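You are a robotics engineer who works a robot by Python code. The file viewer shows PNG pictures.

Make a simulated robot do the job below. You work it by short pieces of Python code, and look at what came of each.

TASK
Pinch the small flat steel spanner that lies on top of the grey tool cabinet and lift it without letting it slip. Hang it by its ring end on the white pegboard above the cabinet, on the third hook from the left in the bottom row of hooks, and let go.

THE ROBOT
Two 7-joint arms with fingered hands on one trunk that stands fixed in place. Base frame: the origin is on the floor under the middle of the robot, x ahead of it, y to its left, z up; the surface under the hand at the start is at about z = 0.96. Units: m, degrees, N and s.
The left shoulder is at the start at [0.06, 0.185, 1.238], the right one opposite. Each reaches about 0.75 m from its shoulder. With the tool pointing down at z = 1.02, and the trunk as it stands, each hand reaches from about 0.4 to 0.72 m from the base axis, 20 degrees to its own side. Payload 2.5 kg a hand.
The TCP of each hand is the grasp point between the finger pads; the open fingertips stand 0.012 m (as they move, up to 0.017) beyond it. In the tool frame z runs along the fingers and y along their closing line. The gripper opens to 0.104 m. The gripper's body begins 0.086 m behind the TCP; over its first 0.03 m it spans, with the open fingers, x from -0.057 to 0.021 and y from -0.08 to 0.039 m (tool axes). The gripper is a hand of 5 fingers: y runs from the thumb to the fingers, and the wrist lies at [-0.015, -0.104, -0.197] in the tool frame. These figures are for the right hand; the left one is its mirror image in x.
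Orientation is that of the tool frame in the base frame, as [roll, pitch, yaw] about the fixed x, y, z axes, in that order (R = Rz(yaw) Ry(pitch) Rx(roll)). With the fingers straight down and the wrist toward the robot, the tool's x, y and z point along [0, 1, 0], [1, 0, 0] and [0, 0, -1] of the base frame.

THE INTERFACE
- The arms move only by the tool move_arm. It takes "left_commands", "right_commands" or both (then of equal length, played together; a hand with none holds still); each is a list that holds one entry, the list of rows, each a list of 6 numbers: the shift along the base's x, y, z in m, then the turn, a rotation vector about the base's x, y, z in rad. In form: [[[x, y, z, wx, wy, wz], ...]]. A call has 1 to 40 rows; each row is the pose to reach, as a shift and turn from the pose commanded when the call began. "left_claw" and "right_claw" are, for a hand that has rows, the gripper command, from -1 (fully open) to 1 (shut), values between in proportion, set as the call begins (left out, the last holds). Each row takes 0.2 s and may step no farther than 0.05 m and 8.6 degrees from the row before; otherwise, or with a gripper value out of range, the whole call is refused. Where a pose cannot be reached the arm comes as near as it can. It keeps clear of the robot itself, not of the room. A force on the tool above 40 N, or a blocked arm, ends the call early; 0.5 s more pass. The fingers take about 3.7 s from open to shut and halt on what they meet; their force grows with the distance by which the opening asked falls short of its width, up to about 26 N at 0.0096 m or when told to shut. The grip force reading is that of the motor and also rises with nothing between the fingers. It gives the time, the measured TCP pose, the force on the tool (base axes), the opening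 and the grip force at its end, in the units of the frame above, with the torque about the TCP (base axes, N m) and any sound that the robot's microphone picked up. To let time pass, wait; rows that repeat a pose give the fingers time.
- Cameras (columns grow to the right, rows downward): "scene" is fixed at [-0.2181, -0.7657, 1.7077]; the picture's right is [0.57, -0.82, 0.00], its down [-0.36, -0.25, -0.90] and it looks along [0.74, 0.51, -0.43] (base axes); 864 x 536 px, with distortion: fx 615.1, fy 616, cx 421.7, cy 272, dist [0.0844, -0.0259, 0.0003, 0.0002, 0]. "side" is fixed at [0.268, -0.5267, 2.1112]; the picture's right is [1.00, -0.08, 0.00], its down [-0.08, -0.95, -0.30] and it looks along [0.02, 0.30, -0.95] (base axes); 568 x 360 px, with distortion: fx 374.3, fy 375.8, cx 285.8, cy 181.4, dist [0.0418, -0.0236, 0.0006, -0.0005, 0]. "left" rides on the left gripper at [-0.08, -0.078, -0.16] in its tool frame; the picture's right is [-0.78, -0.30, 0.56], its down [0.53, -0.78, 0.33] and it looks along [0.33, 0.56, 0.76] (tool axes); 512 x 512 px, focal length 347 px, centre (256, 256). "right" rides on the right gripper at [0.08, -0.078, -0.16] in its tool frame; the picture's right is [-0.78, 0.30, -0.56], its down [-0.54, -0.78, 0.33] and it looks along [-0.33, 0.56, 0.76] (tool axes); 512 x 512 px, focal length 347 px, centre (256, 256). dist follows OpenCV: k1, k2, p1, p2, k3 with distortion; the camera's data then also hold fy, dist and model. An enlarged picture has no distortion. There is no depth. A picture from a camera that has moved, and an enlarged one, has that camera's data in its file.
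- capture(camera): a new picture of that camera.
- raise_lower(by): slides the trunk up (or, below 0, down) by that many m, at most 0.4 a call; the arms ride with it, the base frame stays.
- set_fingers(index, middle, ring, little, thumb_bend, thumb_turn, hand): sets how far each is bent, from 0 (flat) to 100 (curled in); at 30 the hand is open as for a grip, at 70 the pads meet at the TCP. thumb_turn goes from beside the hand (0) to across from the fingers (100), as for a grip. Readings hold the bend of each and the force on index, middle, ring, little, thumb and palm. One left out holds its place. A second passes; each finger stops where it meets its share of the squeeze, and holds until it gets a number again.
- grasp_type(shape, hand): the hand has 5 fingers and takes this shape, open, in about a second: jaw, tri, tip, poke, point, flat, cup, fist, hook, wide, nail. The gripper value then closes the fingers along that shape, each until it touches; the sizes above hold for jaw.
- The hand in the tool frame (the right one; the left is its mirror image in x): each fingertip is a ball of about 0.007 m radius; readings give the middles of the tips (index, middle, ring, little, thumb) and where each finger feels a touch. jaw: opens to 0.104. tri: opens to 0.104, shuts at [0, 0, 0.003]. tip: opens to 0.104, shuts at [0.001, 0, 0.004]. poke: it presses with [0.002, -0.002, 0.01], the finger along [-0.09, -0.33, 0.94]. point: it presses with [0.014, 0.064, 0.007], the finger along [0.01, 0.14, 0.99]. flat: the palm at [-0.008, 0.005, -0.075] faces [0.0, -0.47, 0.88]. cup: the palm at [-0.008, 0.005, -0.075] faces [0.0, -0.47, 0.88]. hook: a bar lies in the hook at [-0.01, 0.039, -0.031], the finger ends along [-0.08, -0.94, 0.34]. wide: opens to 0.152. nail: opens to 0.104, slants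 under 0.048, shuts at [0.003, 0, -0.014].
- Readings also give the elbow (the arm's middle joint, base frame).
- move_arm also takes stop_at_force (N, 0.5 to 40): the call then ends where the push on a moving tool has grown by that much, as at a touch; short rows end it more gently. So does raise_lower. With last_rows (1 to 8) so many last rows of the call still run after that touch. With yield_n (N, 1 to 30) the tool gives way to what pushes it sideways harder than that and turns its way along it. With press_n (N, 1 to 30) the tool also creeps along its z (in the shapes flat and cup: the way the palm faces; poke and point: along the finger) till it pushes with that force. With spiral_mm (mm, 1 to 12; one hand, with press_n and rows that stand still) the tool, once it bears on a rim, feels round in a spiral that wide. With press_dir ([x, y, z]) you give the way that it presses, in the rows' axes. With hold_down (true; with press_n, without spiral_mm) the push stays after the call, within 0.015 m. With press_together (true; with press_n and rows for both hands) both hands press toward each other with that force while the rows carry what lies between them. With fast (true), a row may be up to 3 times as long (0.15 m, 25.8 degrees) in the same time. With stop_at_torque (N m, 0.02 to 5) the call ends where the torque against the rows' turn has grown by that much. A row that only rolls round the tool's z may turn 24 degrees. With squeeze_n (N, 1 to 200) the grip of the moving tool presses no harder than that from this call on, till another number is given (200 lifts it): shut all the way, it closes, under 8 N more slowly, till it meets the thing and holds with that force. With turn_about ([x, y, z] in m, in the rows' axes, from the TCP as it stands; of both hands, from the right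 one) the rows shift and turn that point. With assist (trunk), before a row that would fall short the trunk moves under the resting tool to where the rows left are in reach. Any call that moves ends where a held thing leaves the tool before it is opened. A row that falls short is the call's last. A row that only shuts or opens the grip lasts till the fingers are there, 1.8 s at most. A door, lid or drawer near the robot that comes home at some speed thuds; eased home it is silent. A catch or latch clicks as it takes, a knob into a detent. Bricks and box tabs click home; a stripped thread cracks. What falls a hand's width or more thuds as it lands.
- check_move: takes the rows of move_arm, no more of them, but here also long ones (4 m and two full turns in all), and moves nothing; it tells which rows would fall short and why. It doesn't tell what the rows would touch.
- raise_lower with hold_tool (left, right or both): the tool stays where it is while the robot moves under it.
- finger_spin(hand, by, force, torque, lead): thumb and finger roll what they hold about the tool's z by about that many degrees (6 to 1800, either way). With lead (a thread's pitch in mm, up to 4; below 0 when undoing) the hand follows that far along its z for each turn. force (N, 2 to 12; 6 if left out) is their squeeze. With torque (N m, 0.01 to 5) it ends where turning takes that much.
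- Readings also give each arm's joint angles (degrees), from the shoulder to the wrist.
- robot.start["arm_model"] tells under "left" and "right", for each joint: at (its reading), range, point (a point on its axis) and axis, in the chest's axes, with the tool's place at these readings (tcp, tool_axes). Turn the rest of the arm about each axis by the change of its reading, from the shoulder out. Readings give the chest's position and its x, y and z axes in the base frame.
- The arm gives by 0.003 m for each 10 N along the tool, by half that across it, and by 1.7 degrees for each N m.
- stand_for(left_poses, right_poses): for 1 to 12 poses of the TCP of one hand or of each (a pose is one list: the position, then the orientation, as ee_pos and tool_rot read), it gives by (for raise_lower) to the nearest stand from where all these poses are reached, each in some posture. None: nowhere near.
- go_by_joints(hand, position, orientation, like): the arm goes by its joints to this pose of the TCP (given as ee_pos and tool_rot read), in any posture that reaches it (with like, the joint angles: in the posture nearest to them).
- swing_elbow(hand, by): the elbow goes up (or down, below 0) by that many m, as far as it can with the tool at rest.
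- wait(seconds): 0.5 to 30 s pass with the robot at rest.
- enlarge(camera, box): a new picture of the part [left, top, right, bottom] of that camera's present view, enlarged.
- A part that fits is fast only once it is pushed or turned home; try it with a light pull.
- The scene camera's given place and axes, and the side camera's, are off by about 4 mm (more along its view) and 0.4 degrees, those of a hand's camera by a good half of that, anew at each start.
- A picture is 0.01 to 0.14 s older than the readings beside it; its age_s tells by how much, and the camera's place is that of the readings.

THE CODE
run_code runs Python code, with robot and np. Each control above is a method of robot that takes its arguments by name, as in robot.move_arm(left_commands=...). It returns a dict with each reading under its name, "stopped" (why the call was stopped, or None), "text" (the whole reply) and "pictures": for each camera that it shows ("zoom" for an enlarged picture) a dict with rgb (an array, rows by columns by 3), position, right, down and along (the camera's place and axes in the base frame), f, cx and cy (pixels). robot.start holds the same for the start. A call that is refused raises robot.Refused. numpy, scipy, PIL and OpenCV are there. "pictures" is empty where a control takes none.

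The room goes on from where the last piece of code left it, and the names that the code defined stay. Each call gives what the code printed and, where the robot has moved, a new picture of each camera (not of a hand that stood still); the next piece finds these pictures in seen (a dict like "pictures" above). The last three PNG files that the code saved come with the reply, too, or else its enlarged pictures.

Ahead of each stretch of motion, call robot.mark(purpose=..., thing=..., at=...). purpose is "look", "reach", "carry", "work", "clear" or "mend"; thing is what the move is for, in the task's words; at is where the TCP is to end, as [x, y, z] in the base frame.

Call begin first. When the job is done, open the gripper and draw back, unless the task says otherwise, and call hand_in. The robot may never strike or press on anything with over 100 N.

Request:
begin()

```text
The code runs in /workdir/runs/start0.
time: 0.0
left_ee_pos: [0.2616, -0.049, 1.474]
left_tool_rot: [-179.9, 0.0, 90.0]
left_ft_force: [0.1, 0.0, -0.6]
left_wrist_torque: [0.0, 0.03, -0.01]
left_opening: 0.1033
left_gripper_force: 0.0
left_shape: jaw
left_bend: [30.0, 30.0, 30.0, 30.0, 30.0, 97.0]
left_finger forces: [0.0, 0.0, 0.0, 0.0, 0.1, 0.0]
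left_fingertips: [[-0.006, 0.0574, 0.0025], [0.0108, 0.059, 0.0039], [0.0284, 0.0602, 0.0006], [0.0438, 0.0568, -0.0191], [0.0, -0.0593, 0.002]]
left_joint angles: [166.3, -2.0, -86.8, 49.4, -58.8, 115.2, -120.2]
left_elbow: [0.122, 0.1567, 1.4995]
right_ee_pos: [0.2665, -0.2757, 1.5041]
right_tool_rot: [180.0, -0.2, 89.9]
right_ft_force: [0.2, 0.0, -0.2]
right_wrist_torque: [0.0, 0.0, -0.03]
right_opening: 0.1036
right_gripper_force: 0.0
right_shape: jaw
right_bend: [30.0, 30.0, 30.0, 30.0, 30.0, 97.0]
right_finger forces: [0.0, 0.0, 0.0, 0.0, 0.0, 0.1]
right_fingertips: [[0.0059, 0.0583, 0.0034], [-0.0109, 0.0587, 0.0035], [-0.0282, 0.0587, 0.0002], [-0.0429, 0.0573, -0.0192], [-0.0006, -0.059, 0.0017]]
right_joint angles: [5.3, 146.8, 48.7, 54.1, 129.2, -114.8, 12.0]
right_elbow: [0.0515, -0.3214, 1.4729]
trunk travel left (down, up): [-0.793, 0.057]
chest position: [0.0017, -0.0025, 1.2386]
chest axes: [[1.0, 0.0, -0.0016], [0.0, 1.0, 0.0016], [0.0016, -0.0016, 1.0]]
at 0 s; pictures: scene, right, left, side
```

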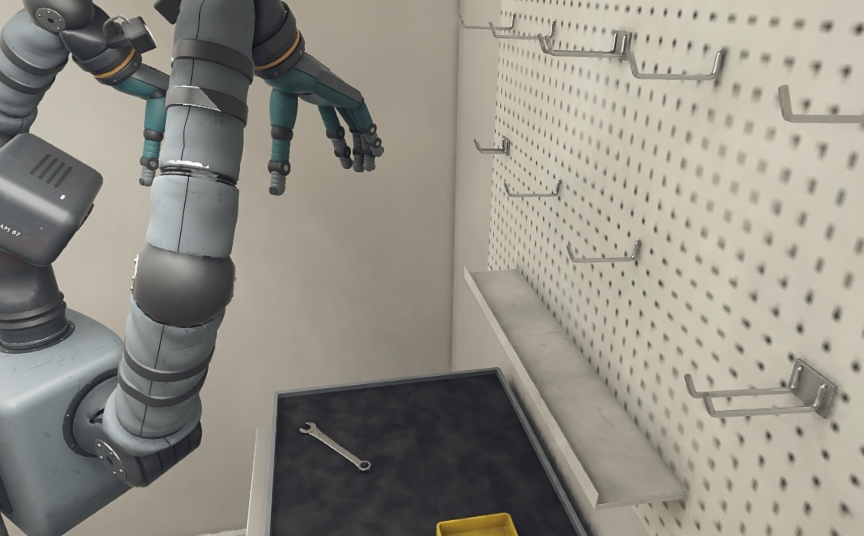

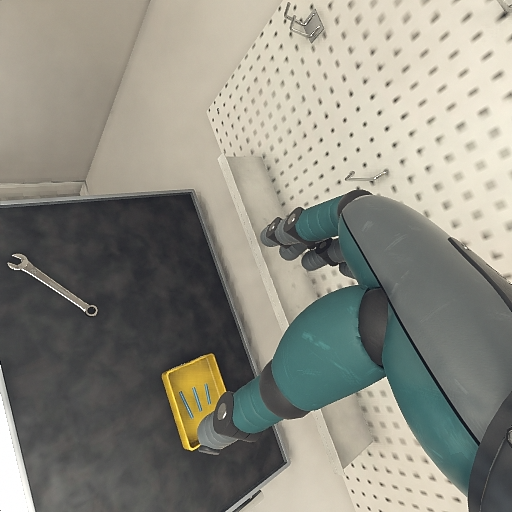

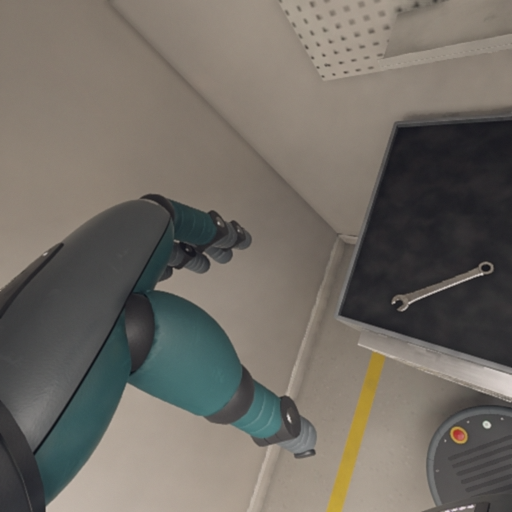

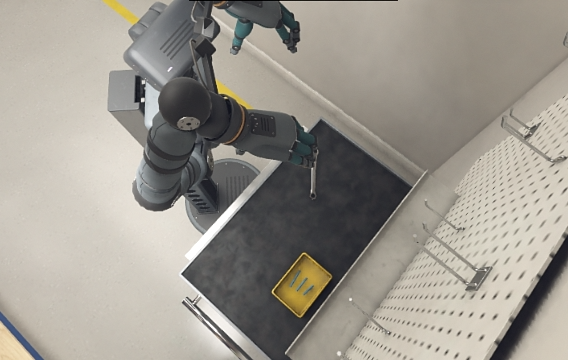

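```python
import json
s=robot.start
print(s.keys())
for k,v in s['pictures'].items():
    print(k,{a:(b if a!='rgb' else b.shape) for a,b in v.items()})
print(s['arm_model'])
```

```text
dict_keys(['stopped', 'text', 'time', 'left_ee_pos', 'left_tool_rot', 'left_ft_force', 'left_wrist_torque', 'left_opening', 'left_gripper_force', 'left_shape', 'left_bend', 'left_finger forces', 'left_fingertips', 'left_joint angles', 'left_elbow', 'right_ee_pos', 'right_tool_rot', 'right_ft_force', 'right_wrist_torque', 'right_opening', 'right_gripper_force', 'right_shape', 'right_bend', 'right_finger forces', 'right_fingertips', 'right_joint angles', 'right_elbow', 'trunk travel left (down, up)', 'chest position', 'chest axes', 'pictures', 'arm_model'])
scene {'position': array([-0.2181, -0.7657,  1.7077]), 'right': array([ 0.5694, -0.8221,  0.    ]), 'down': array([-0.3554, -0.2461, -0.9017]), 'along': array([ 0.7413,  0.5135, -0.4323]), 'f': 615.1, 'cx': 421.7, 'cy': 272.0, 'fy': 616.0, 'dist': array([ 0.0844, -0.0259,  0.0003,  0.0002,  0.    ]), 'model': 'radial', 'age_s': 0.075, 'rgb': (536, 864, 3)}
right {'position': array([ 0.1879, -0.198 ,  1.6655]), 'right': array([ 0.2955, -0.7785,  0.5537]), 'down': array([-0.7773, -0.5329, -0.3344]), 'along': array([ 0.5554, -0.3315, -0.7626]), 'f': 346.6, 'cx': 256.0, 'cy': 256.0, 'age_s': 0.073, 'rgb': (512, 512, 3)}
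left {'position': array([ 0.1839, -0.1307,  1.6343]), 'right': array([-0.2977, -0.7766, -0.5553]), 'down': array([-0.777 ,  0.535 , -0.3317]), 'along': array([ 0.5546,  0.3326, -0.7627]), 'f': 346.6, 'cx': 256.0, 'cy': 256.0, 'age_s': 0.084, 'rgb': (512, 512, 3)}
side {'position': array([ 0.268 , -0.5267,  2.1112]), 'right': array([ 0.9969, -0.0788,  0.    ]), 'down': array([-0.0752, -0.9508, -0.3006]), 'along': array([ 0.0237,  0.2997, -0.9538]), 'f': 374.3, 'cx': 285.8, 'cy': 181.4, 'fy': 375.8, 'dist': array([ 0.0418, -0.0236,  0.0006, -0.0005,  0.    ]), 'model': 'radial', 'age_s': 0.09, 'rgb': (360, 568, 3)}
{'left': {'at': [166.29, -2.04, -86.85, 49.44, -58.84, 115.19, -120.18], 'range': [[-66.0, 170.0], [-23.0, 147.0], [-147.0, 147.0], [2.0, 144.0], [-164.0, 164.0], [-115.0, 115.0], [-172.0, 172.0]], 'point': [[0.0581, 0.1268, -0.0002], [0.0581, 0.187, -0.0002], [0.0771, 0.1842, 0.0784], [0.1204, 0.1578, 0.2616], [0.1334, 0.1066, 0.3269], [0.1518, -0.0287, 0.4338], [0.185, -0.0288, 0.39]], 'axis': [[0.0, -1.0, 0.0016], [-0.9719, 0.0004, 0.2354], [-0.2353, 0.034, -0.9713], [0.97, -0.0554, -0.2369], [-0.106, 0.7803, -0.6164], [0.6892, 0.5045, 0.5201], [-0.6035, 0.0024, 0.7974]], 'slides': [False, False, False, False, False, False, False], 'tcp': [0.2566, -0.0443, 0.2368], 'tool_axes': [[-0.0002, 1.0, -0.0032], [1.0, 0.0002, 0.0021], [0.0021, -0.0032, -1.0]]}, 'right': {'at': [5.31, 146.76, 48.74, 54.08, 129.22, -114.81, 12.01], 'range': [[-66.0, 170.0], [-23.0, 147.0], [-147.0, 147.0], [2.0, 144.0], [-164.0, 164.0], [-115.0, 115.0], [-172.0, 172.0]], 'point': [[0.0581, -0.1228, 0.0002], [0.0581, -0.183, 0.0003], [0.0517, -0.2273, 0.0679], [0.0492, -0.3181, 0.2348], [0.0777, -0.3189, 0.3138], [0.1565, -0.2861, 0.4648], [0.1897, -0.2862, 0.421]], 'axis': [[0.0, -1.0,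 0.0016], [-0.9956, -0.0001, -0.0941], [-0.0787, -0.5468, 0.8336], [-0.7824, 0.552, 0.2882], [0.4541, 0.1891, 0.8706], [0.1647, -0.9782, 0.1266], [0.6042, -0.0014, -0.7968]], 'slides': [False, False, False, False, False, False, False], 'tcp': [0.2615, -0.2714, 0.2679], 'tool_axes': [[0.0012, 1.0, -0.0008], [1.0, -0.0012, 0.003], [0.003, -0.0008, -1.0]]}}
at 0 s; pictures: none, as the robot has not moved
```

```python
import cv2
from PIL import Image
from scipy.spatial.transform import Rotation as Rot
np.set_printoptions(precision=4,suppress=True,linewidth=160)
def ray(c,u,v):
    fy=c.get('fy',c['f'])
    if c.get('dist') is not None:
        K=np.array([[c['f'],0,c['cx']],[0,fy,c['cy']],[0,0,1]])
        x,y=cv2.undistortPoints(np.array([[[u,v]]],float),K,np.array(c['dist']))[0,0]
    else:
        x=(u-c['cx'])/c['f'];y=(v-c['cy'])/fy
    d=x*np.array(c['right'])+y*np.array(c['down'])+np.array(c['along'])
    return np.array(c['position']),d/np.linalg.norm(d)
def proj(c,P):
    d=np.array(P)-c['position']
    z=d@c['along'];x=d@c['right']/z;y=d@c['down']/z
    if c.get('dist') is not None:
        k1,k2,p1,p2,k3=c['dist'];r2=x*x+y*y
        k=1+k1*r2+k2*r2**2+k3*r2**3
        x,y=x*k+2*p1*x*y+p2*(r2+2*x*x),y*k+p1*(r2+2*y*y)+2*p2*x*y
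    return np.array([c['f']*x+c['cx'],c.get('fy',c['f'])*y+c['cy']]).T
def onz(c,u,v,z):
    p,d=ray(c,u,v);return p+d*(z-p[2])/d[2]
def tri(obs):
    A=np.zeros((3,3));b=np.zeros(3);rs=[]
    for c,u,v in obs:
        p,d=ray(c,u,v);M=np.eye(3)-np.outer(d,d);A+=M;b+=M@p;rs.append((p,M))
    X=np.linalg.solve(A,b)
    return X,np.array([np.linalg.norm(M@(X-p)) for p,M in rs])
def zoom(cam,box,name=None):
    r=robot.enlarge(camera=cam,box=[int(b) for b in box]);z=r['pictures']['zoom']
    if name: Image.fromarray(z['rgb']).save(name+'.png')
    return z
Z={}
Z['sp_scene']=zoom('scene',[275,395,395,495],'a')
Z['sp_left']=zoom('left',[382,226,502,346],'b')
Z['sp_right']=zoom('right',[0,228,112,340],'c')
for k,v in Z.items(): print(k,{a:(b if a!='rgb' else b.shape) for a,b in v.items()})
```

```text
sp_scene {'position': array([-0.2181, -0.7657,  1.7077]), 'right': array([ 0.5694, -0.8221,  0.    ]), 'down': array([-0.3554, -0.2461, -0.9017]), 'along': array([ 0.7413,  0.5135, -0.4323]), 'f': 3360.9, 'cx': 901.9, 'cy': -665.9, 'age_s': 0.075, 'rgb': (538, 864, 3)}
sp_left {'position': array([ 0.1839, -0.1307,  1.6343]), 'right': array([-0.2977, -0.7766, -0.5553]), 'down': array([-0.777 ,  0.535 , -0.3317]), 'along': array([ 0.5546,  0.3326, -0.7627]), 'f': 1478.8, 'cx': -537.6, 'cy': 128.0, 'age_s': 0.084, 'rgb': (512, 512, 3)}
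sp_right {'position': array([ 0.1879, -0.198 ,  1.6655]), 'right': array([ 0.2955, -0.7785,  0.5537]), 'down': array([-0.7773, -0.5329, -0.3344]), 'along': array([ 0.5554, -0.3315, -0.7626]), 'f': 1584.5, 'cx': 1170.3, 'cy': 128.0, 'age_s': 0.073, 'rgb': (512, 512, 3)}
at 0 s; pictures: a.png, b.png, c.png
```

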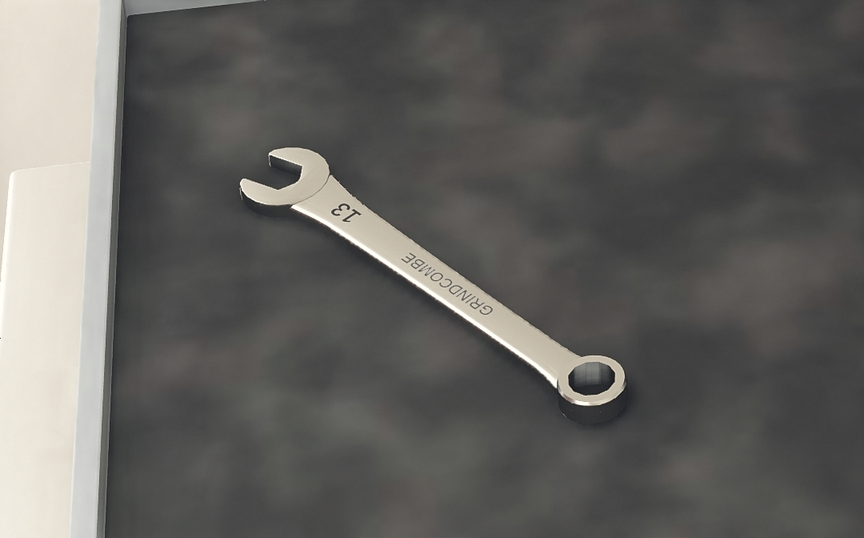

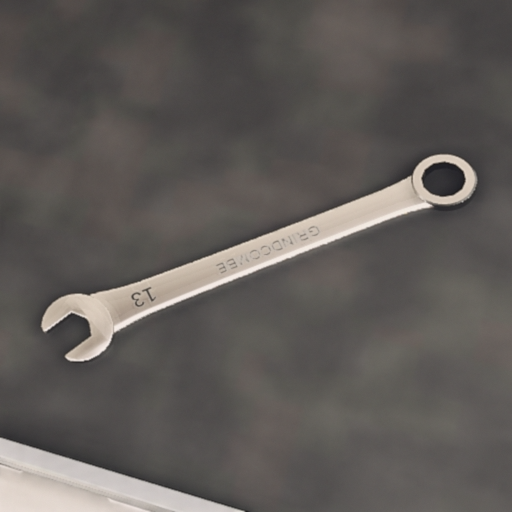

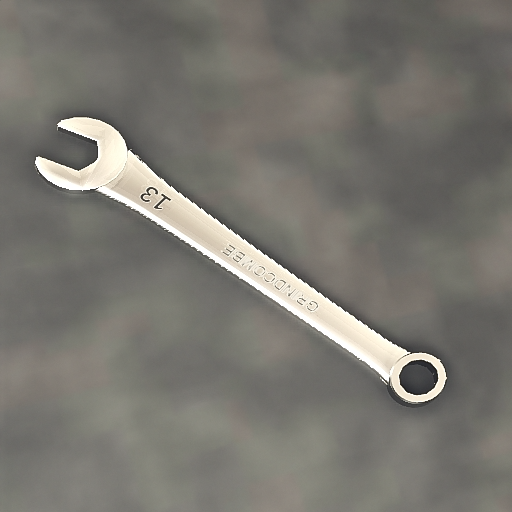

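```python
Z['sp_side']=zoom('side',[273,138,353,208],'a')
Z['b_scene']=zoom('scene',[440,0,864,330],'b')
Z['b_side']=zoom('side',[310,90,568,360],'c')
print(tri([(Z['sp_scene'],591.5,377.5),(Z['sp_left'],443.5,178.5),(Z['sp_right'],418,377)]))
print(tri([(Z['sp_scene'],345,212),(Z['sp_left'],144,297),(Z['sp_right'],155,197)]))
```

```text
(array([ 0.3803, -0.2287,  0.9645]), array([0.005 , 0.0029, 0.0021]))
(array([ 0.3962, -0.1095,  0.9612]), array([0.0052, 0.0032, 0.0019]))
at 0 s; pictures: a.png, b.png, c.png
```

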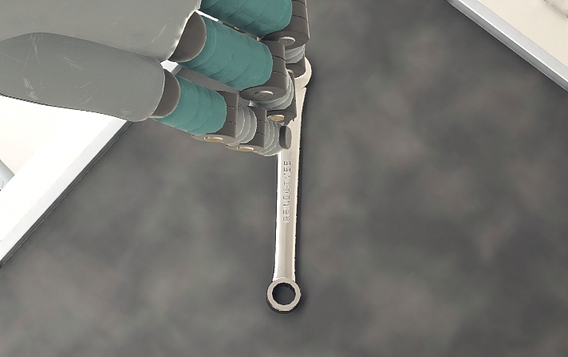

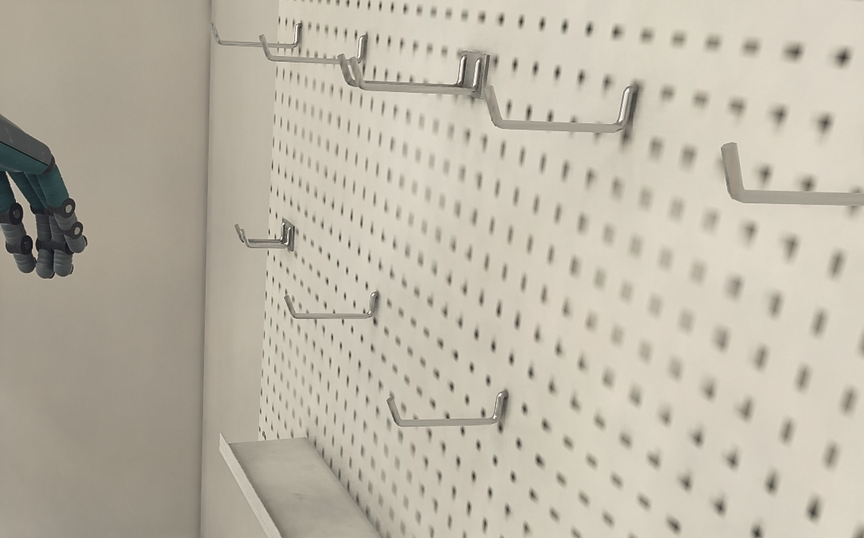

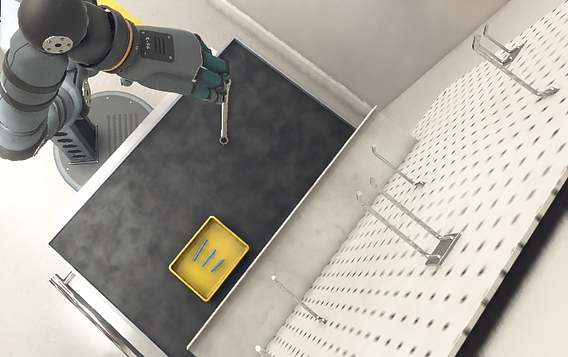

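```python
Z['h_scene']=zoom('scene',[545,215,665,295],'a')
Z['h_right']=zoom('right',[325,135,410,220],'b')
Z['h_side']=zoom('side',[330,275,425,345],'c')
print(tri([(Z['sp_scene'],591.5,377.5),(Z['sp_left'],443.5,178.5),(Z['sp_right'],418,377),(Z['sp_side'],283.5,293.5)]))
```

```text
(array([ 0.3789, -0.2269,  0.9679]), array([0.0069, 0.0021, 0.0015, 0.0062]))
at 0 s; pictures: a.png, b.png, c.png
```

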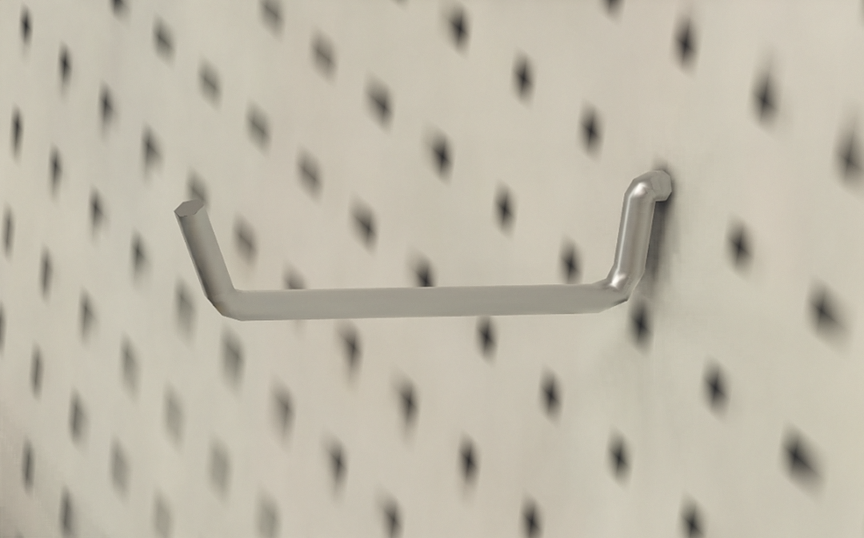

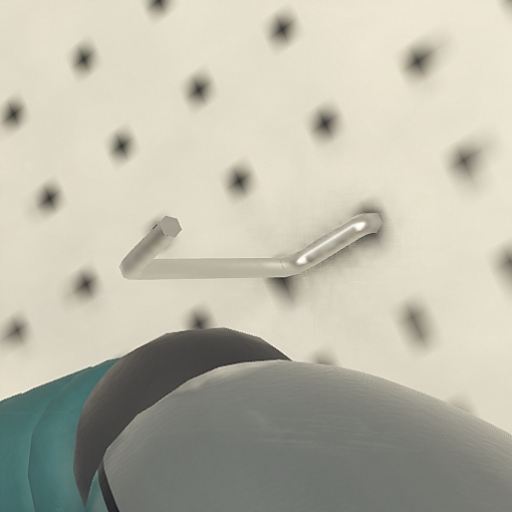

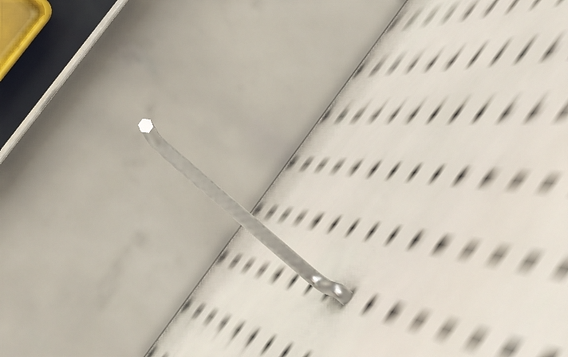

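```python
P0=robot.start['pictures']
print('h3 tip scene/side',tri([(Z['h_scene'],190,208),(Z['h_side'],146,125.5)]))
print('h3 root scene/side',tri([(Z['h_scene'],662,185),(Z['h_side'],346,297)]))
print('h3 tip scene/right',tri([(Z['h_scene'],190,208),(Z['h_right'],170,227)]))
print('h2 tip scene/right',tri([(P0['scene'],505.5,182),(Z['h_right'],170,227)]))
print('h2 tip scene/right/side',tri([(P0['scene'],505.5,182),(Z['h_right'],170,227),(P0['side'],426,203)]))
print('h2 root scene/right/side',tri([(P0['scene'],560,181),(Z['h_right'],373,222),(P0['side'],462,229)]))
print('h1 scene/right',tri([(P0['scene'],506,146),(P0['right'],314,24)]))
print('top double',tri([(P0['scene'],622,45),(P0['side'],478,278)]))
Z['h2_scene']=zoom('scene',[460,120,580,215],'a')
Z['h1_right']=zoom('right',[190,0,400,210],'b')
Z['l']=zoom('left',[262,0,512,250],'c')
```

```text
h3 tip scene/side (array([ 0.3799, -0.5388,  1.4417]), array([0.0057, 0.0057]))
h3 root scene/side (array([ 0.4378, -0.5971,  1.4393]), array([0.0062, 0.0062]))
h3 tip scene/right (array([ 0.6694, -0.4449,  1.3356]), array([0.0193, 0.0193]))
h2 tip scene/right (array([ 0.5449, -0.3806,  1.4409]), array([0.0029, 0.0029]))
h2 tip scene/right/side (array([ 0.5399, -0.3796,  1.4425]), array([0.0049, 0.0024, 0.0031]))
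h2 root scene/right/side (array([ 0.5956, -0.4351,  1.4408]), array([0.0068, 0.0007, 0.0063]))
h1 scene/right (array([ 0.7915, -0.2543,  1.4261]), array([0.0001, 0.0001]))
top double (array([ 0.5076, -0.5245,  1.6335]), array([0.0066, 0.0066]))
at 0 s; pictures: a.png, b.png, c.png
```

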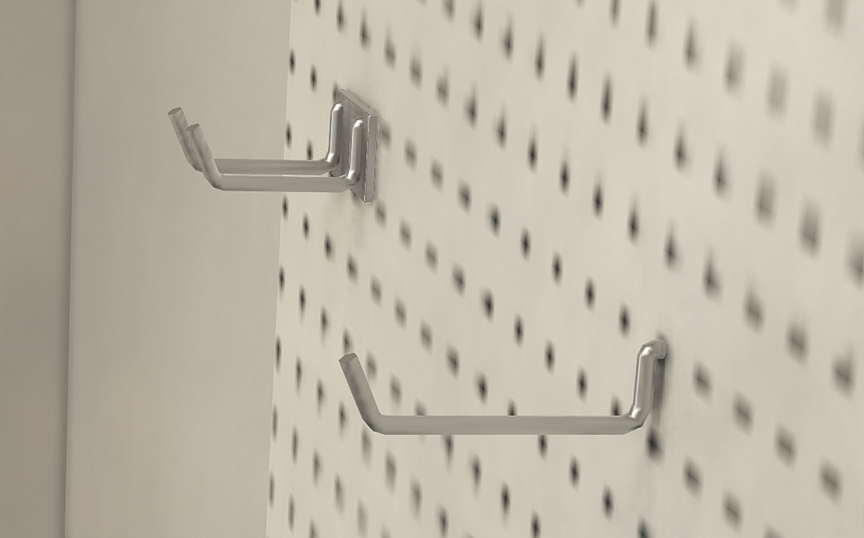

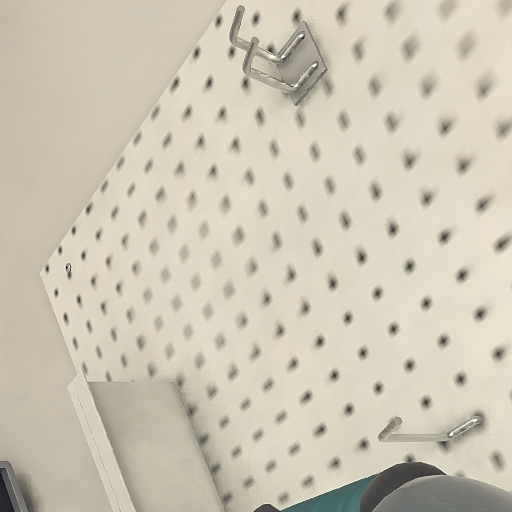

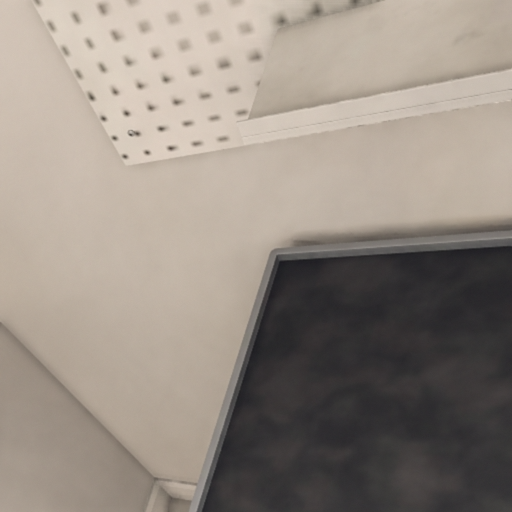

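```python
from scipy.optimize import least_squares
AM=robot.start['arm_model']['right']
q0=np.array(AM['at']);RNG=np.array(AM['range']);PT=np.array(AM['point']);AX=np.array(AM['axis']);AX/=np.linalg.norm(AX,axis=1)[:,None]
CH=np.array(robot.start['chest position']);CR=np.array(robot.start['chest axes']).T
TA=np.array(AM['tool_axes']).T;TA=Rot.from_matrix(TA).as_matrix()
def fk(q,ch=None):
    ch=CH if ch is None else ch
    R=np.eye(3);t=np.zeros(3);pts=[]
    for i in range(7):
        pts.append(ch+CR@(R@PT[i]+t))
        Ri=Rot.from_rotvec(AX[i]*np.radians(q[i]-q0[i])).as_matrix()
        t=R@(PT[i]-Ri@PT[i])+t;R=R@Ri
    return ch+CR@(R@np.array(AM['tcp'])+t),CR@R@TA,np.array(pts)
def ik(p,R,qs,ch=None,w=1e-4):
    def f(q):
        pp,RR,_=fk(q,ch)
        return np.r_[(pp-p)*5,Rot.from_matrix(RR@R.T).as_rotvec(),w*(q-qs)/57]
    r=least_squares(f,np.clip(qs,RNG[:,0]+.01,RNG[:,1]-.01),bounds=(RNG[:,0],RNG[:,1]),x_scale=57,max_nfev=60)
    return r.x,np.linalg.norm(r.fun[:6])
def eul(R): return Rot.from_matrix(R).as_euler('xyz',degrees=True)
def Rm(e): return Rot.from_euler('xyz',e,degrees=True).as_matrix()
def Rxz(x,z):
    z=np.array(z,float);z/=np.linalg.norm(z);x=np.array(x,float);x-=z*(x@z);x/=np.linalg.norm(x)
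    return np.c_[x,np.cross(z,x),z]
print(fk(q0)[0],eul(fk(q0)[1]))
nin=np.array([0.716,-0.698,0]);up=np.array([0,0,1.])
sd=np.array([-0.132,-0.991,0])
pg=np.array([0.389,-0.155,0.97])
def Rhang(el): # tool z is el deg below horizontal, ring end at +x
    a=np.radians(el);return Rxz(up*np.cos(a)+nin*np.sin(a),nin*np.cos(a)-up*np.sin(a))
tipH=np.array([0.38,-0.539,1.442])
poses={'pick':(pg,Rxz(sd,-up)),'thread':(tipH-0.075*Rhang(50)[:,0],Rhang(50)),'hang':(tipH+nin*0.035-up*0.02-0.075*Rhang(5)[:,0],Rhang(5))}
rng=np.random.default_rng(0)
for k,(p,R) in poses.items():
    print(k,p,eul(R),robot.stand_for(right_poses=[list(map(float,np.r_[p,eul(R)]))])['text'])
    sols=[]
    for i in range(30):
        q,e=ik(p,R,rng.uniform(RNG[:,0],RNG[:,1]))
        if e<2e-3: sols.append(q)
    for q in sorted(sols,key=lambda q:(q[5]>0,q[1])): print('   ',q.round(0),fk(q)[2][3].round(3))
```

```text
[ 0.2636 -0.2743  1.5056] [179.9199  -0.0458  89.9312]
pick [ 0.389 -0.155  0.97 ] [-180.        0.      -97.5871] by: -0.1
    [  71.   31.  -73.   75.  102. -115. -124.] [ 0.29  -0.308  1.165]
    [  71.   31.  -74.   75.  103. -115. -124.] [ 0.29  -0.308  1.165]
    [  75.   32.  -80.   75.  107. -111. -125.] [ 0.293 -0.311  1.18 ]
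    [ 109.   19. -142.   75.  -30.   84.   34.] [ 0.31  -0.264  1.306]
    [ 101.   27. -125.   75.  -44.   91.   42.] [ 0.307 -0.292  1.273]
    [ 71.  31. -73.  75. -78. 115.  56.] [ 0.29  -0.308  1.165]
    [ 82.  32. -92.  75. -66. 105.  53.] [ 0.297 -0.312  1.205]
thread [ 0.3389 -0.4989  1.3938] [180.     -39.998  -44.2707] by: 0.0
    [ 121.  -17.   63.   85. -129.  -72.   61.] [ 0.281 -0.125  1.383]
    [163. -14. 124.  85. 164. -59. 106.] [ 0.15  -0.136  1.489]
    [166. -11. 130.  85. 157. -61. 111.] [ 0.136 -0.147  1.495]
    [ 107.   -6.   40.   85. -108.  -89.   52.] [ 0.313 -0.171  1.333]
    [  99.    9.   20.   85.  -90. -106.   50.] [ 0.32  -0.234  1.297]
    [  96.   17.   11.   85.  -80. -115.   50.] [ 0.313 -0.268  1.287]
    [  96.   17.   11.   85.  -80. -115.   50.] [ 0.313 -0.268  1.287]
    [  -1.  136.   23.   85.   80. -115.  139.] [ 0.08  -0.369  1.437]
    [   3.  144.   10.   85.   91. -105.  139.] [ 0.068 -0.34   1.461]
    [   3.  145.    9.   85.   92. -104.  139.] [ 0.067 -0.336  1.463]
    [   3.  147.    8.   85.   93. -103.  139.] [ 0.066 -0.332  1.466]
    [   3.  147.    7.   85.   93. -103.  139.] [ 0.066 -0.331  1.467]
    [   3.  147.    7.   85.   94. -103.  139.] [ 0.066 -0.33   1.467]
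    [   3.  147.    7.   85.   94. -103.  139.] [ 0.066 -0.33   1.467]
    [ 138.  -21.   88.   85.   27.   61. -104.] [ 0.233 -0.108  1.432]
    [  99.    8.   21.   85.   89.  105. -130.] [ 0.32  -0.23   1.299]
    [  97.   14.   15.   85.   96.  112. -130.] [ 0.316 -0.255  1.29 ]
    [  97.   14.   14.   85.   96.  112. -130.] [ 0.316 -0.256  1.29 ]
    [  1. 140.  17.  85. -95. 111. -41.] [ 0.074 -0.356  1.448]
    [  3. 144.  10.  85. -89. 105. -41.] [ 0.068 -0.34   1.461]
    [  3. 144.  10.  85. -89. 105. -41.] [ 0.068 -0.339  1.461]
    [  3. 145.   9.  85. -88. 104. -41.] [ 0.067 -0.337  1.463]
hang [ 0.4004 -0.5589  1.3473] [-180.      -84.9997  -44.2707] by: 0.0
    [ 84. -17.  59. 110. -75. -36.  70.] [ 0.323 -0.125  1.221]
    [ 74.  -9.  46. 110. -70. -49.  76.] [ 0.322 -0.159  1.175]
    [ 62.   6.  32. 110. -63. -67.  85.] [ 0.304 -0.223  1.127]
    [ 61.   8.  30. 110. -61. -69.  86.] [ 0.3   -0.232  1.123]
    [ 60.   8.  30. 110. -61. -69.  86.] [ 0.299 -0.234  1.122]
    [ 51.  30.  15. 110. -47. -90. 101.] [ 0.25  -0.327  1.108]
    [ 51.  31.  15. 110. -47. -90. 101.] [ 0.25  -0.327  1.108]
    [ 49.  39.  10. 110. -41. -96. 108.] [ 0.23  -0.356  1.115]
    [ 48.  44.   6. 110. -37. -99. 112.] [ 0.216 -0.374  1.123]
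    [  49.   63.  -10.  110.  -19. -109.  131.] [ 0.166 -0.425  1.171]
    [  54.   71.  -21.  110.  -10. -111.  139.] [ 0.147 -0.439  1.198]
    [ -46.   99.   66.  110.   11. -111.  162.] [ 0.11  -0.449  1.275]
    [  -4.  142.  -10.  110.   51.  -85. -157.] [ 0.096 -0.354  1.448]
    [  -6.  147.  -13.  110.   54.  -81. -154.] [ 0.101 -0.336  1.46 ]
    [  96.  -22.   72.  110.  102.   23. -117.] [ 0.316 -0.103  1.271]
    [  83.  -16.   57.  110.  106.   37. -110.] [ 0.323 -0.128  1.216]
    [  80.  -14.   54.  110.  107.   40. -108.] [ 0.324 -0.135  1.205]
    [  77.  -12.   51.  110.  108.   44. -107.] [ 0.323 -0.145  1.192]
    [ 54.  22.  20. 110. 127.  82. -85.] [ 0.271 -0.292  1.107]
    [ 47.  54.  -1. 110. 152. 105. -59.] [ 0.19  -0.403  1.144]
    [ 48.  62.  -9. 110. 160. 109. -50.] [ 0.168 -0.423  1.168]
    [ 162.   76. -147.  110. -161.  109.  -11.] [ 0.1   -0.445  1.306]
    [ 159.   77. -143.  110. -162.  109.  -12.] [ 0.101 -0.446  1.301]
    [ 154.   78. -137.  110. -164.  110.  -14.] [ 0.103 -0.447  1.294]
    [ -16.  105.   31.  110. -160.  109.  -10.] [ 0.099 -0.444  1.31 ]
    [  -6.  113.   14.  110. -152.  105.   -1.] [ 0.091 -0.432  1.345]
    [  -3.  125.    2.  110. -141.   98.   10.] [ 0.087 -0.408  1.391]
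    [  -3.  131.   -2.  110. -137.   94.   15.] [ 0.088 -0.39   1.413]
at 0 s; pictures: scene, side
```

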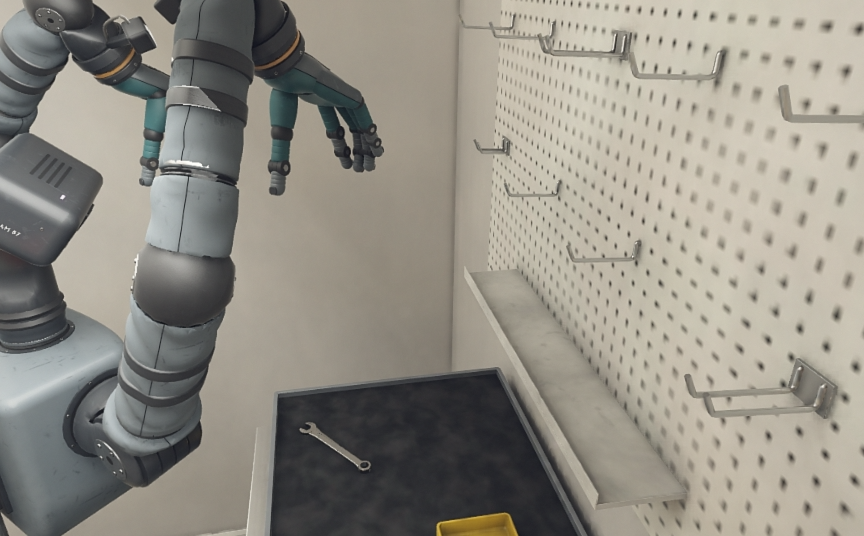

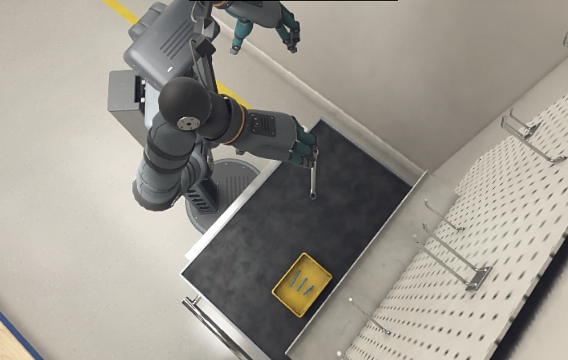

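```python
from scipy.spatial.transform import Slerp
print('shelf corner front-left',tri([(P0['scene'],465,267),(P0['side'],426,170),(P0['right'],222,153)]))
print('shelf corner front-right',tri([(P0['scene'],599,494),(P0['side'],286,353)]))
print('top4 tip',tri([(P0['scene'],630,55),(P0['side'],338,352)]))
print('cab corner FL',tri([(P0['scene'],274,392),(P0['side'],321,119),(P0['left'],337,318)]))
print('cab corner BL',tri([(P0['scene'],499,368),(P0['right'],194,190),(P0['left'],395,122)]))
print('cab FR',onz(P0['side'],181,273,0.97),'tray',onz(P0['side'],302,285,0.99))
p_now=np.array(robot.start['right_ee_pos']);R_now=Rm(robot.start['right_tool_rot'])
def rows_of(ps,p0,R0):
    return [[float(v) for v in np.r_[p-p0,Rot.from_matrix(R@R0.T).as_rotvec()]] for p,R in ps]
def seg(a,b,n):
    sl=Slerp([0,1],Rot.from_matrix([a[1],b[1]]))
    return [(a[0]+(b[0]-a[0])*t,sl(t).as_matrix()) for t in np.linspace(0,1,n+1)[1:]]
Fz=np.diag([-1,-1,1.])
def Rz(d): return Rot.from_euler('z',d,degrees=True).as_matrix()
pk=poses['pick'];th=poses['thread'];hg=poses['hang']
B=[(p_now,R_now),(pk[0]+up*.1,pk[1]@Fz),(pk[0],pk[1]@Fz),(pk[0]+up*.1,pk[1]@Fz),(th[0]+up*0.015-nin*0.03,th[1]@Fz),(hg[0],hg[1]@Fz)]
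pB=sum([seg(B[i],B[i+1],n) for i,n in enumerate([6,2,2,8,4])],[])
r=robot.check_move(right_commands=[rows_of(pB,p_now,R_now)]);print('B',r['text']);print(r.keys())
for sgn in (1,-1):
    A=[(p_now,R_now),(np.array([0.38,-0.22,1.2]),Rz(sgn*90)@R_now),(pk[0]+up*.1,pk[1]),(pk[0],pk[1]),(pk[0]+up*.1,pk[1]),(th[0]+up*0.015-nin*0.03,th[1]),(hg[0],hg[1])]
    pA=sum([seg(A[i],A[i+1],n) for i,n in enumerate([3,3,2,2,8,4])],[])
    r=robot.check_move(right_commands=[rows_of(pA,p_now,R_now)]);print('A',sgn,r['text'])
```

```text
shelf corner front-left (array([ 0.638 , -0.2567,  1.2407]), array([0.0082, 0.0067, 0.0017]))
shelf corner front-right (array([ 0.2627, -0.6385,  1.239 ]), array([0.0074, 0.0074]))
top4 tip (array([ 0.3247, -0.592 ,  1.6446]), array([0.006, 0.006]))
cab corner FL (array([0.4307, 0.0405, 0.9699]), array([0.0042, 0.0015, 0.0051]))
cab corner BL (array([ 0.7663, -0.2787,  0.959 ]), array([0.0043, 0.0018, 0.0026]))
cab FR [-0.0343 -0.4252  0.97  ] tray [ 0.3179 -0.4887  0.99  ]
B every row is in reach
right fingertips at the last pose, as now bent (base frame): [[0.441, -0.518, 1.342], [0.443, -0.519, 1.358], [0.441, -0.517, 1.376], [0.427, -0.506, 1.392], [0.359, -0.602, 1.348]]
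dict_keys(['stopped', 'text', 'every row is in reach', 'right fingertips at the last pose, as now bent (base frame)', 'pictures'])
A 1 right hand would fall short: row 6, 7, 8, 9, 10, 11, 12, 13, 14, 15, 16, 17 (row 6: joint 1, 2 at its end (1 is at the shoulder); short by 0.016 m and 9.0 degrees; another posture of the arm reaches the last pose; with assist the robot looks for a place from which the rows are in reach)
right fingertips at the last pose, as now bent (base frame): [[0.361, -0.602, 1.354], [0.359, -0.602, 1.337], [0.355, -0.598, 1.32], [0.342, -0.583, 1.307], [0.441, -0.517, 1.348]]
A -1 right hand would fall short: row 4, 5, 6, 7, 8, 9, 10, 11, 12, 13, 14, 15, 16, 17 (row 4: joint 2, 6 at its end (1 is at the shoulder); short by 0.04 m and 27.0 degrees; another posture of the arm reaches the last pose; with assist the robot looks for a place from which the rows are in reach)
right fingertips at the last pose, as now bent (base frame): [[0.361, -0.602, 1.354], [0.359, -0.602, 1.337], [0.355, -0.598, 1.32], [0.342, -0.583, 1.307], [0.441, -0.517, 1.348]]
at 0 s; pictures: scene, side
```

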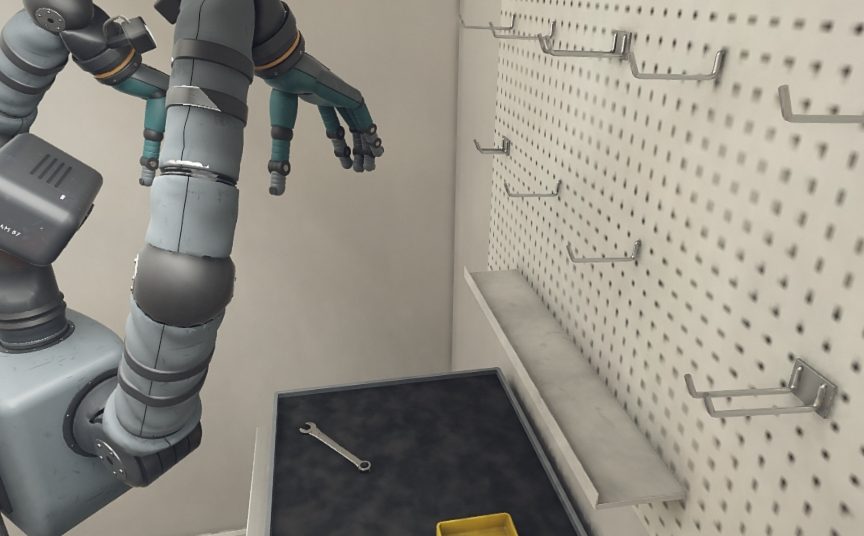

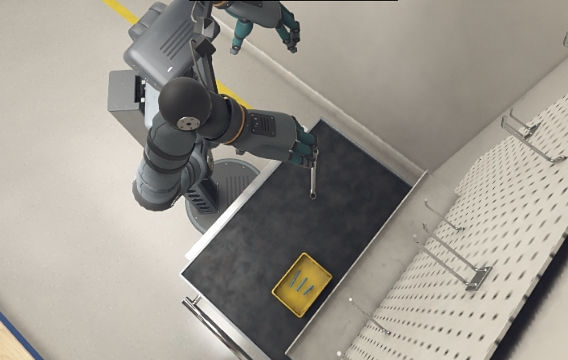

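```python
def rect(c,O,ex,ey,w,h,s=0.0002):
    gx,gy=np.meshgrid((np.arange(w)-w/2)*s,(np.arange(h)-h/2)*s)
    Pw=np.array(O)+gx.reshape(-1,1)*np.array(ex)+gy.reshape(-1,1)*np.array(ey)
    uv=proj(c,Pw).astype(np.float32)
    return cv2.remap(np.ascontiguousarray(c['rgb']),uv[:,0].reshape(h,w),uv[:,1].reshape(h,w),cv2.INTER_CUBIC)
ims=[]
for k,(a,b) in {'sp_left':((443.5,178.5),(144,297)),'sp_right':((418,377),(155,197)),'sp_scene':((591.5,377.5),(345,212))}.items():
    c=Z[k];A_=onz(c,*a,0.968);B_=onz(c,*b,0.965);e=B_-A_;e[2]=0;e/=np.linalg.norm(e)
    print(k,A_,B_,e)
    O=A_+e*0.075;O[2]=0.9655
    im=rect(c,O,e,np.cross(e,up),1000,220);ims.append(im)
    g=im.mean(2)>150
    wd=g.sum(0)*0.2;s_=(np.arange(1000)-500)*0.2+75
    print(' widths',[(int(s_[i]),round(float(wd[i]),1)) for i in range(75,1000,50)])
    th_=np.where(s_<10,9,np.where(s_<133,3.8,5.5));print(' com',(wd*th_*s_).sum()/(wd*th_).sum(),'mass',(wd*th_).sum()*0.2*7.85e-3, 'ext',s_[wd>0][[0,-1]])
Image.fromarray(np.vstack(ims)).save('a.png')
```

```text
sp_left [ 0.3767 -0.2266  0.968 ] [ 0.3921 -0.108   0.965 ] [0.1285 0.9917 0.    ]
 widths [(-10, 5.8), (0, 5.8), (10, 13.0), (20, 12.2), (30, 12.2), (40, 12.2), (50, 11.6), (60, 12.6), (70, 12.6), (80, 13.2), (90, 13.0), (100, 13.6), (110, 14.0), (120, 14.6), (130, 17.0), (140, 22.4), (150, 16.0), (160, 6.8), (170, 0.0)]
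 com 81.46303507378606 mass 81.4064782 ext [-10.2 163.4]
sp_right [ 0.3774 -0.2275  0.968 ] [ 0.3935 -0.1088  0.965 ] [0.1339 0.991  0.    ]
 widths [(-10, 5.6), (0, 5.8), (10, 14.0), (20, 12.0), (30, 12.2), (40, 12.0), (50, 12.2), (60, 12.4), (70, 12.4), (80, 12.6), (90, 13.0), (100, 13.8), (110, 14.0), (120, 14.6), (130, 17.2), (140, 22.6), (150, 16.0), (160, 6.4), (170, 0.0)]
 com 81.36032542401972 mass 81.96203839999998 ext [-10.4 163.2]
sp_scene [ 0.3826 -0.2329  0.968 ] [ 0.3981 -0.1146  0.965 ] [0.1304 0.9915 0.    ]
 widths [(-10, 0.0), (0, 6.2), (10, 15.6), (20, 12.0), (30, 12.2), (40, 12.0), (50, 10.4), (60, 11.4), (70, 12.8), (80, 13.0), (90, 13.2), (100, 13.6), (110, 14.4), (120, 12.6), (130, 17.6), (140, 24.6), (150, 15.0), (160, 4.8), (170, 0.0)]
 com 80.16561034289433 mass 78.07365080000001 ext [ -9.6 161.4]
at 0 s; pictures: a.png
```

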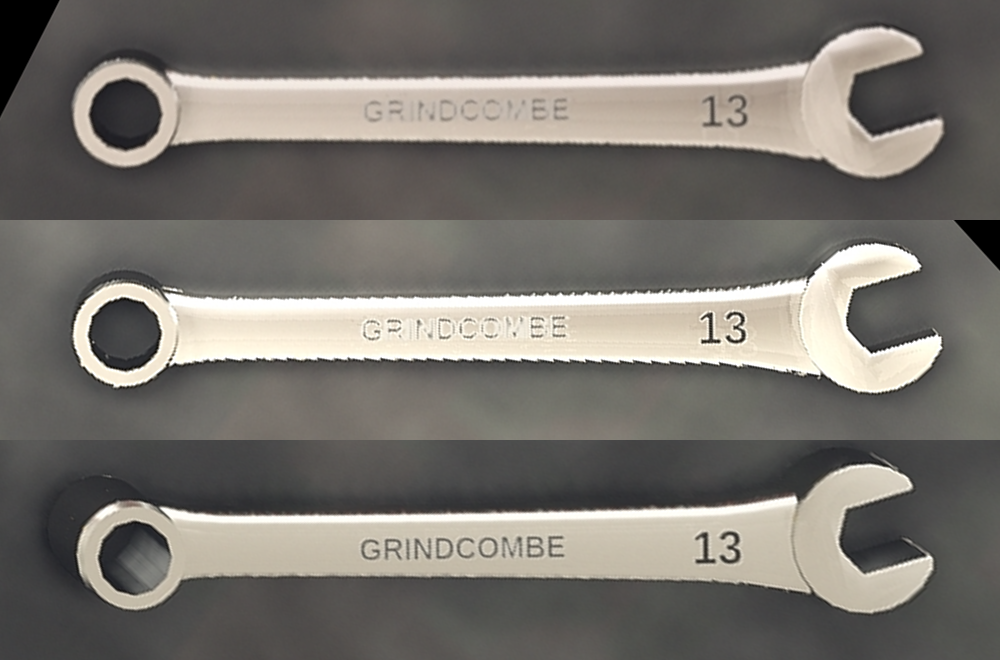

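```python
last=dict(robot.start)
def cur(): return np.array(last['right_ee_pos']),Rm(last['right_tool_rot'])
def show(r):
    global last
    last=r
    print('stopped:',r['stopped'])
    for k,v in r.items():
        if k not in('text','pictures','stopped') and not k.startswith('left'): print(' ',k,v)
def smooth(way,vs=0.04,ws=7.0,nmin=3):
    # way: dense list of poses; resample with eased timing
    d=[0]
    for a,b in zip(way[:-1],way[1:]):
        d.append(d[-1]+max(np.linalg.norm(b[0]-a[0])/vs,np.degrees(Rot.from_matrix(b[1]@a[1].T).magnitude())/ws)+1e-9)
    d=np.array(d);n=max(nmin,int(np.ceil(d[-1]))+3)
    v=np.minimum(1,np.minimum(np.arange(1,n+1),np.arange(n,0,-1))/3.5);s=np.cumsum(v)/v.sum()*d[-1];s=np.minimum(s,d[-1])
    Pp=np.array([w[0] for w in way]);sl=Slerp(d,Rot.from_matrix([w[1] for w in way]))
    return [(np.array([np.interp(x,d,Pp[:,i]) for i in range(3)]),sl(x).as_matrix()) for x in s]
def bez(pts,Ra,Rb,n=60,tf=lambda t:t):
    sl=Slerp([0,1],Rot.from_matrix([Ra,Rb]));out=[]
    for t in np.linspace(0,1,n):
        Q=np.array(pts,float)
        while len(Q)>1: Q=Q[:-1]*(1-t)+Q[1:]*t
        out.append((Q[0],sl(float(np.clip(tf(t),0,1))).as_matrix()))
    return out
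claw=lambda w: float(1-2*w/0.104)
e_sp=np.array([0.131,0.9914,0]);ring0=np.array([0.377,-0.227,0.968])
Rp=Rxz(e_sp,-up)
g=ring0+e_sp*(0.078-0.003);pre=np.array([g[0],g[1],1.005])
robot.mark(purpose='reach',thing='small flat steel spanner',at=[float(g[0]),float(g[1]),0.96])
show(robot.grasp_type(shape='nail',hand='right'))
p,R=cur()
path=smooth(bez([p,pre+np.array([0,-0.02,0.2]),pre],R,Rp))
rows=rows_of(path,p,R);ck=robot.check_move(right_commands=[rows]);print(len(rows),ck['text'])
if 'every row' in ck['text']:
    show(robot.move_arm(right_commands=[rows],right_claw=claw(0.026)))
```

```text
stopped: None
  time 0.9
  right_ee_pos [0.2663, -0.2762, 1.5043]
  right_tool_rot [-179.9, -0.3, 89.9]
  right_ft_force [0.0, 0.9, 0.2]
  right_wrist_torque [0.03, -0.03, -0.01]
  right_opening 0.1034
  right_gripper_force 0.0
  right_shape nail
  right_bend [31.0, 90.0, 92.0, 92.0, 30.0, 97.0]
  right_finger forces [0.1, 0.1, 0.1, 0.0, 0.0, 0.1]
  right_fingertips [[0.0012, 0.0586, 0.0028], [-0.0088, -0.0033, -0.0421], [-0.0249, -0.0076, -0.0519], [-0.0373, -0.0087, -0.0542], [-0.0006, -0.059, 0.0017]]
  right_joint angles [5.2, 146.8, 48.7, 53.9, 129.2, -114.9, 11.9]
  right_elbow [0.0515, -0.3198, 1.4728]
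  trunk travel left (down, up) [-0.793, 0.057]
  chest position [0.0016, -0.0025, 1.2386]
  chest axes [[1.0, 0.0, -0.0014], [0.0, 1.0, 0.0016], [0.0014, -0.0016, 1.0]]
17 every row is in reach
right fingertips at the last pose, as now bent (base frame): [[0.443, -0.158, 1.003], [0.381, -0.159, 1.047], [0.374, -0.175, 1.056], [0.371, -0.186, 1.061], [0.327, -0.143, 1.003]]
stopped: None
  time 5.5
  right_ee_pos [0.3868, -0.1503, 1.0061]
  right_tool_rot [-179.9, 0.2, 82.6]
  right_ft_force [-0.5, -0.4, -0.2]
  right_wrist_torque [-0.02, 0.03, 0.0]
  right_opening 0.0266
  right_gripper_force 0.1
  right_shape nail
  right_bend [71.0, 93.0, 95.0, 96.0, 50.0, 100.0]
  right_finger forces [0.0, 0.0, 0.1, 0.1, 0.0, 0.1]
  right_fingertips [[0.0023, 0.0194, -0.014], [-0.009, -0.0035, -0.0473], [-0.0251, -0.0073, -0.0552], [-0.0372, -0.0082, -0.0606], [0.0013, -0.0206, -0.0157]]
  right_joint angles [-51.1, 139.8, 36.8, 138.5, 49.2, -61.4, 115.5]
  right_elbow [0.2363, -0.3513, 1.3595]
  right joints allow a turn about the tool's z of [30.0, -60.0]
  trunk travel left (down, up) [-0.793, 0.057]
  chest position [0.004, -0.0024, 1.2387]
  chest axes [[1.0, 0.0, -0.0025], [0.0, 1.0, 0.0013], [0.0025, -0.0013, 1.0]]
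at 5 s; pictures: scene, right, side
```

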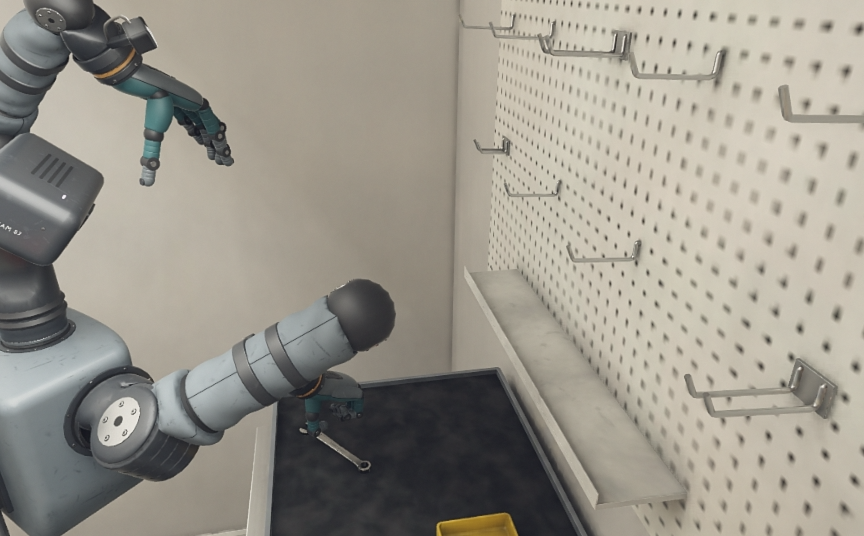

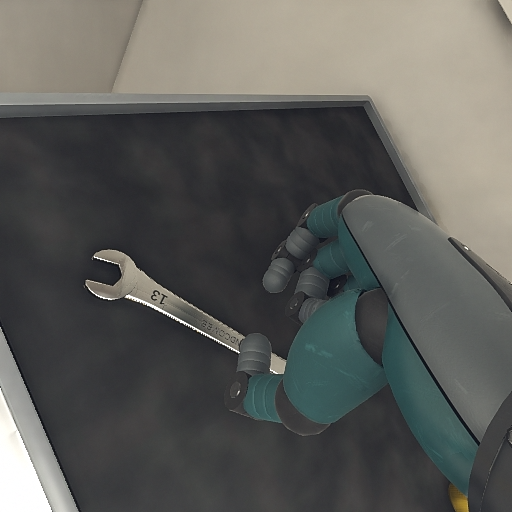

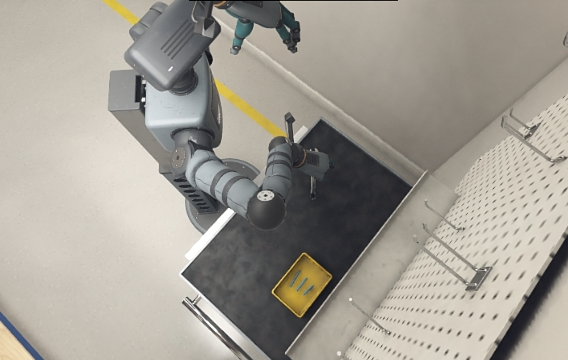

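```python
def draw(c,pts,name,col=(255,0,0)):
    im=np.ascontiguousarray(c['rgb']).copy()
    for P in pts:
        u,v=proj(c,P);cv2.drawMarker(im,(int(round(u)),int(round(v))),col,cv2.MARKER_CROSS,9,1)
    Image.fromarray(im).save(name+'.png')
def tipsW(r=None):
    r=r or last;return np.array(r['right_ee_pos'])+np.array(r['right_fingertips'])@Rm(r['right_tool_rot']).T
S1=dict(last);P1=dict(seen)
Z['r1']=zoom('right',[75,190,315,430]);Z['s1']=zoom('scene',[275,385,395,485]);Z['l1']=zoom('left',[382,226,502,346])
T=tipsW();print(T)
draw(Z['r1'],[T[0],T[4],[0.3928,-0.1084,0.965]],'a');draw(Z['s1'],[T[0],T[4],ring0],'b');draw(Z['l1'],[T[0],T[4],ring0],'c')
```

```text
[[ 0.4064 -0.1505  1.0201]
 [ 0.3823 -0.1586  1.0534]
 [ 0.3764 -0.1741  1.0614]
 [ 0.374  -0.1859  1.0668]
 [ 0.3666 -0.1463  1.0218]]
at 5 s; pictures: a.png, b.png, c.png
```

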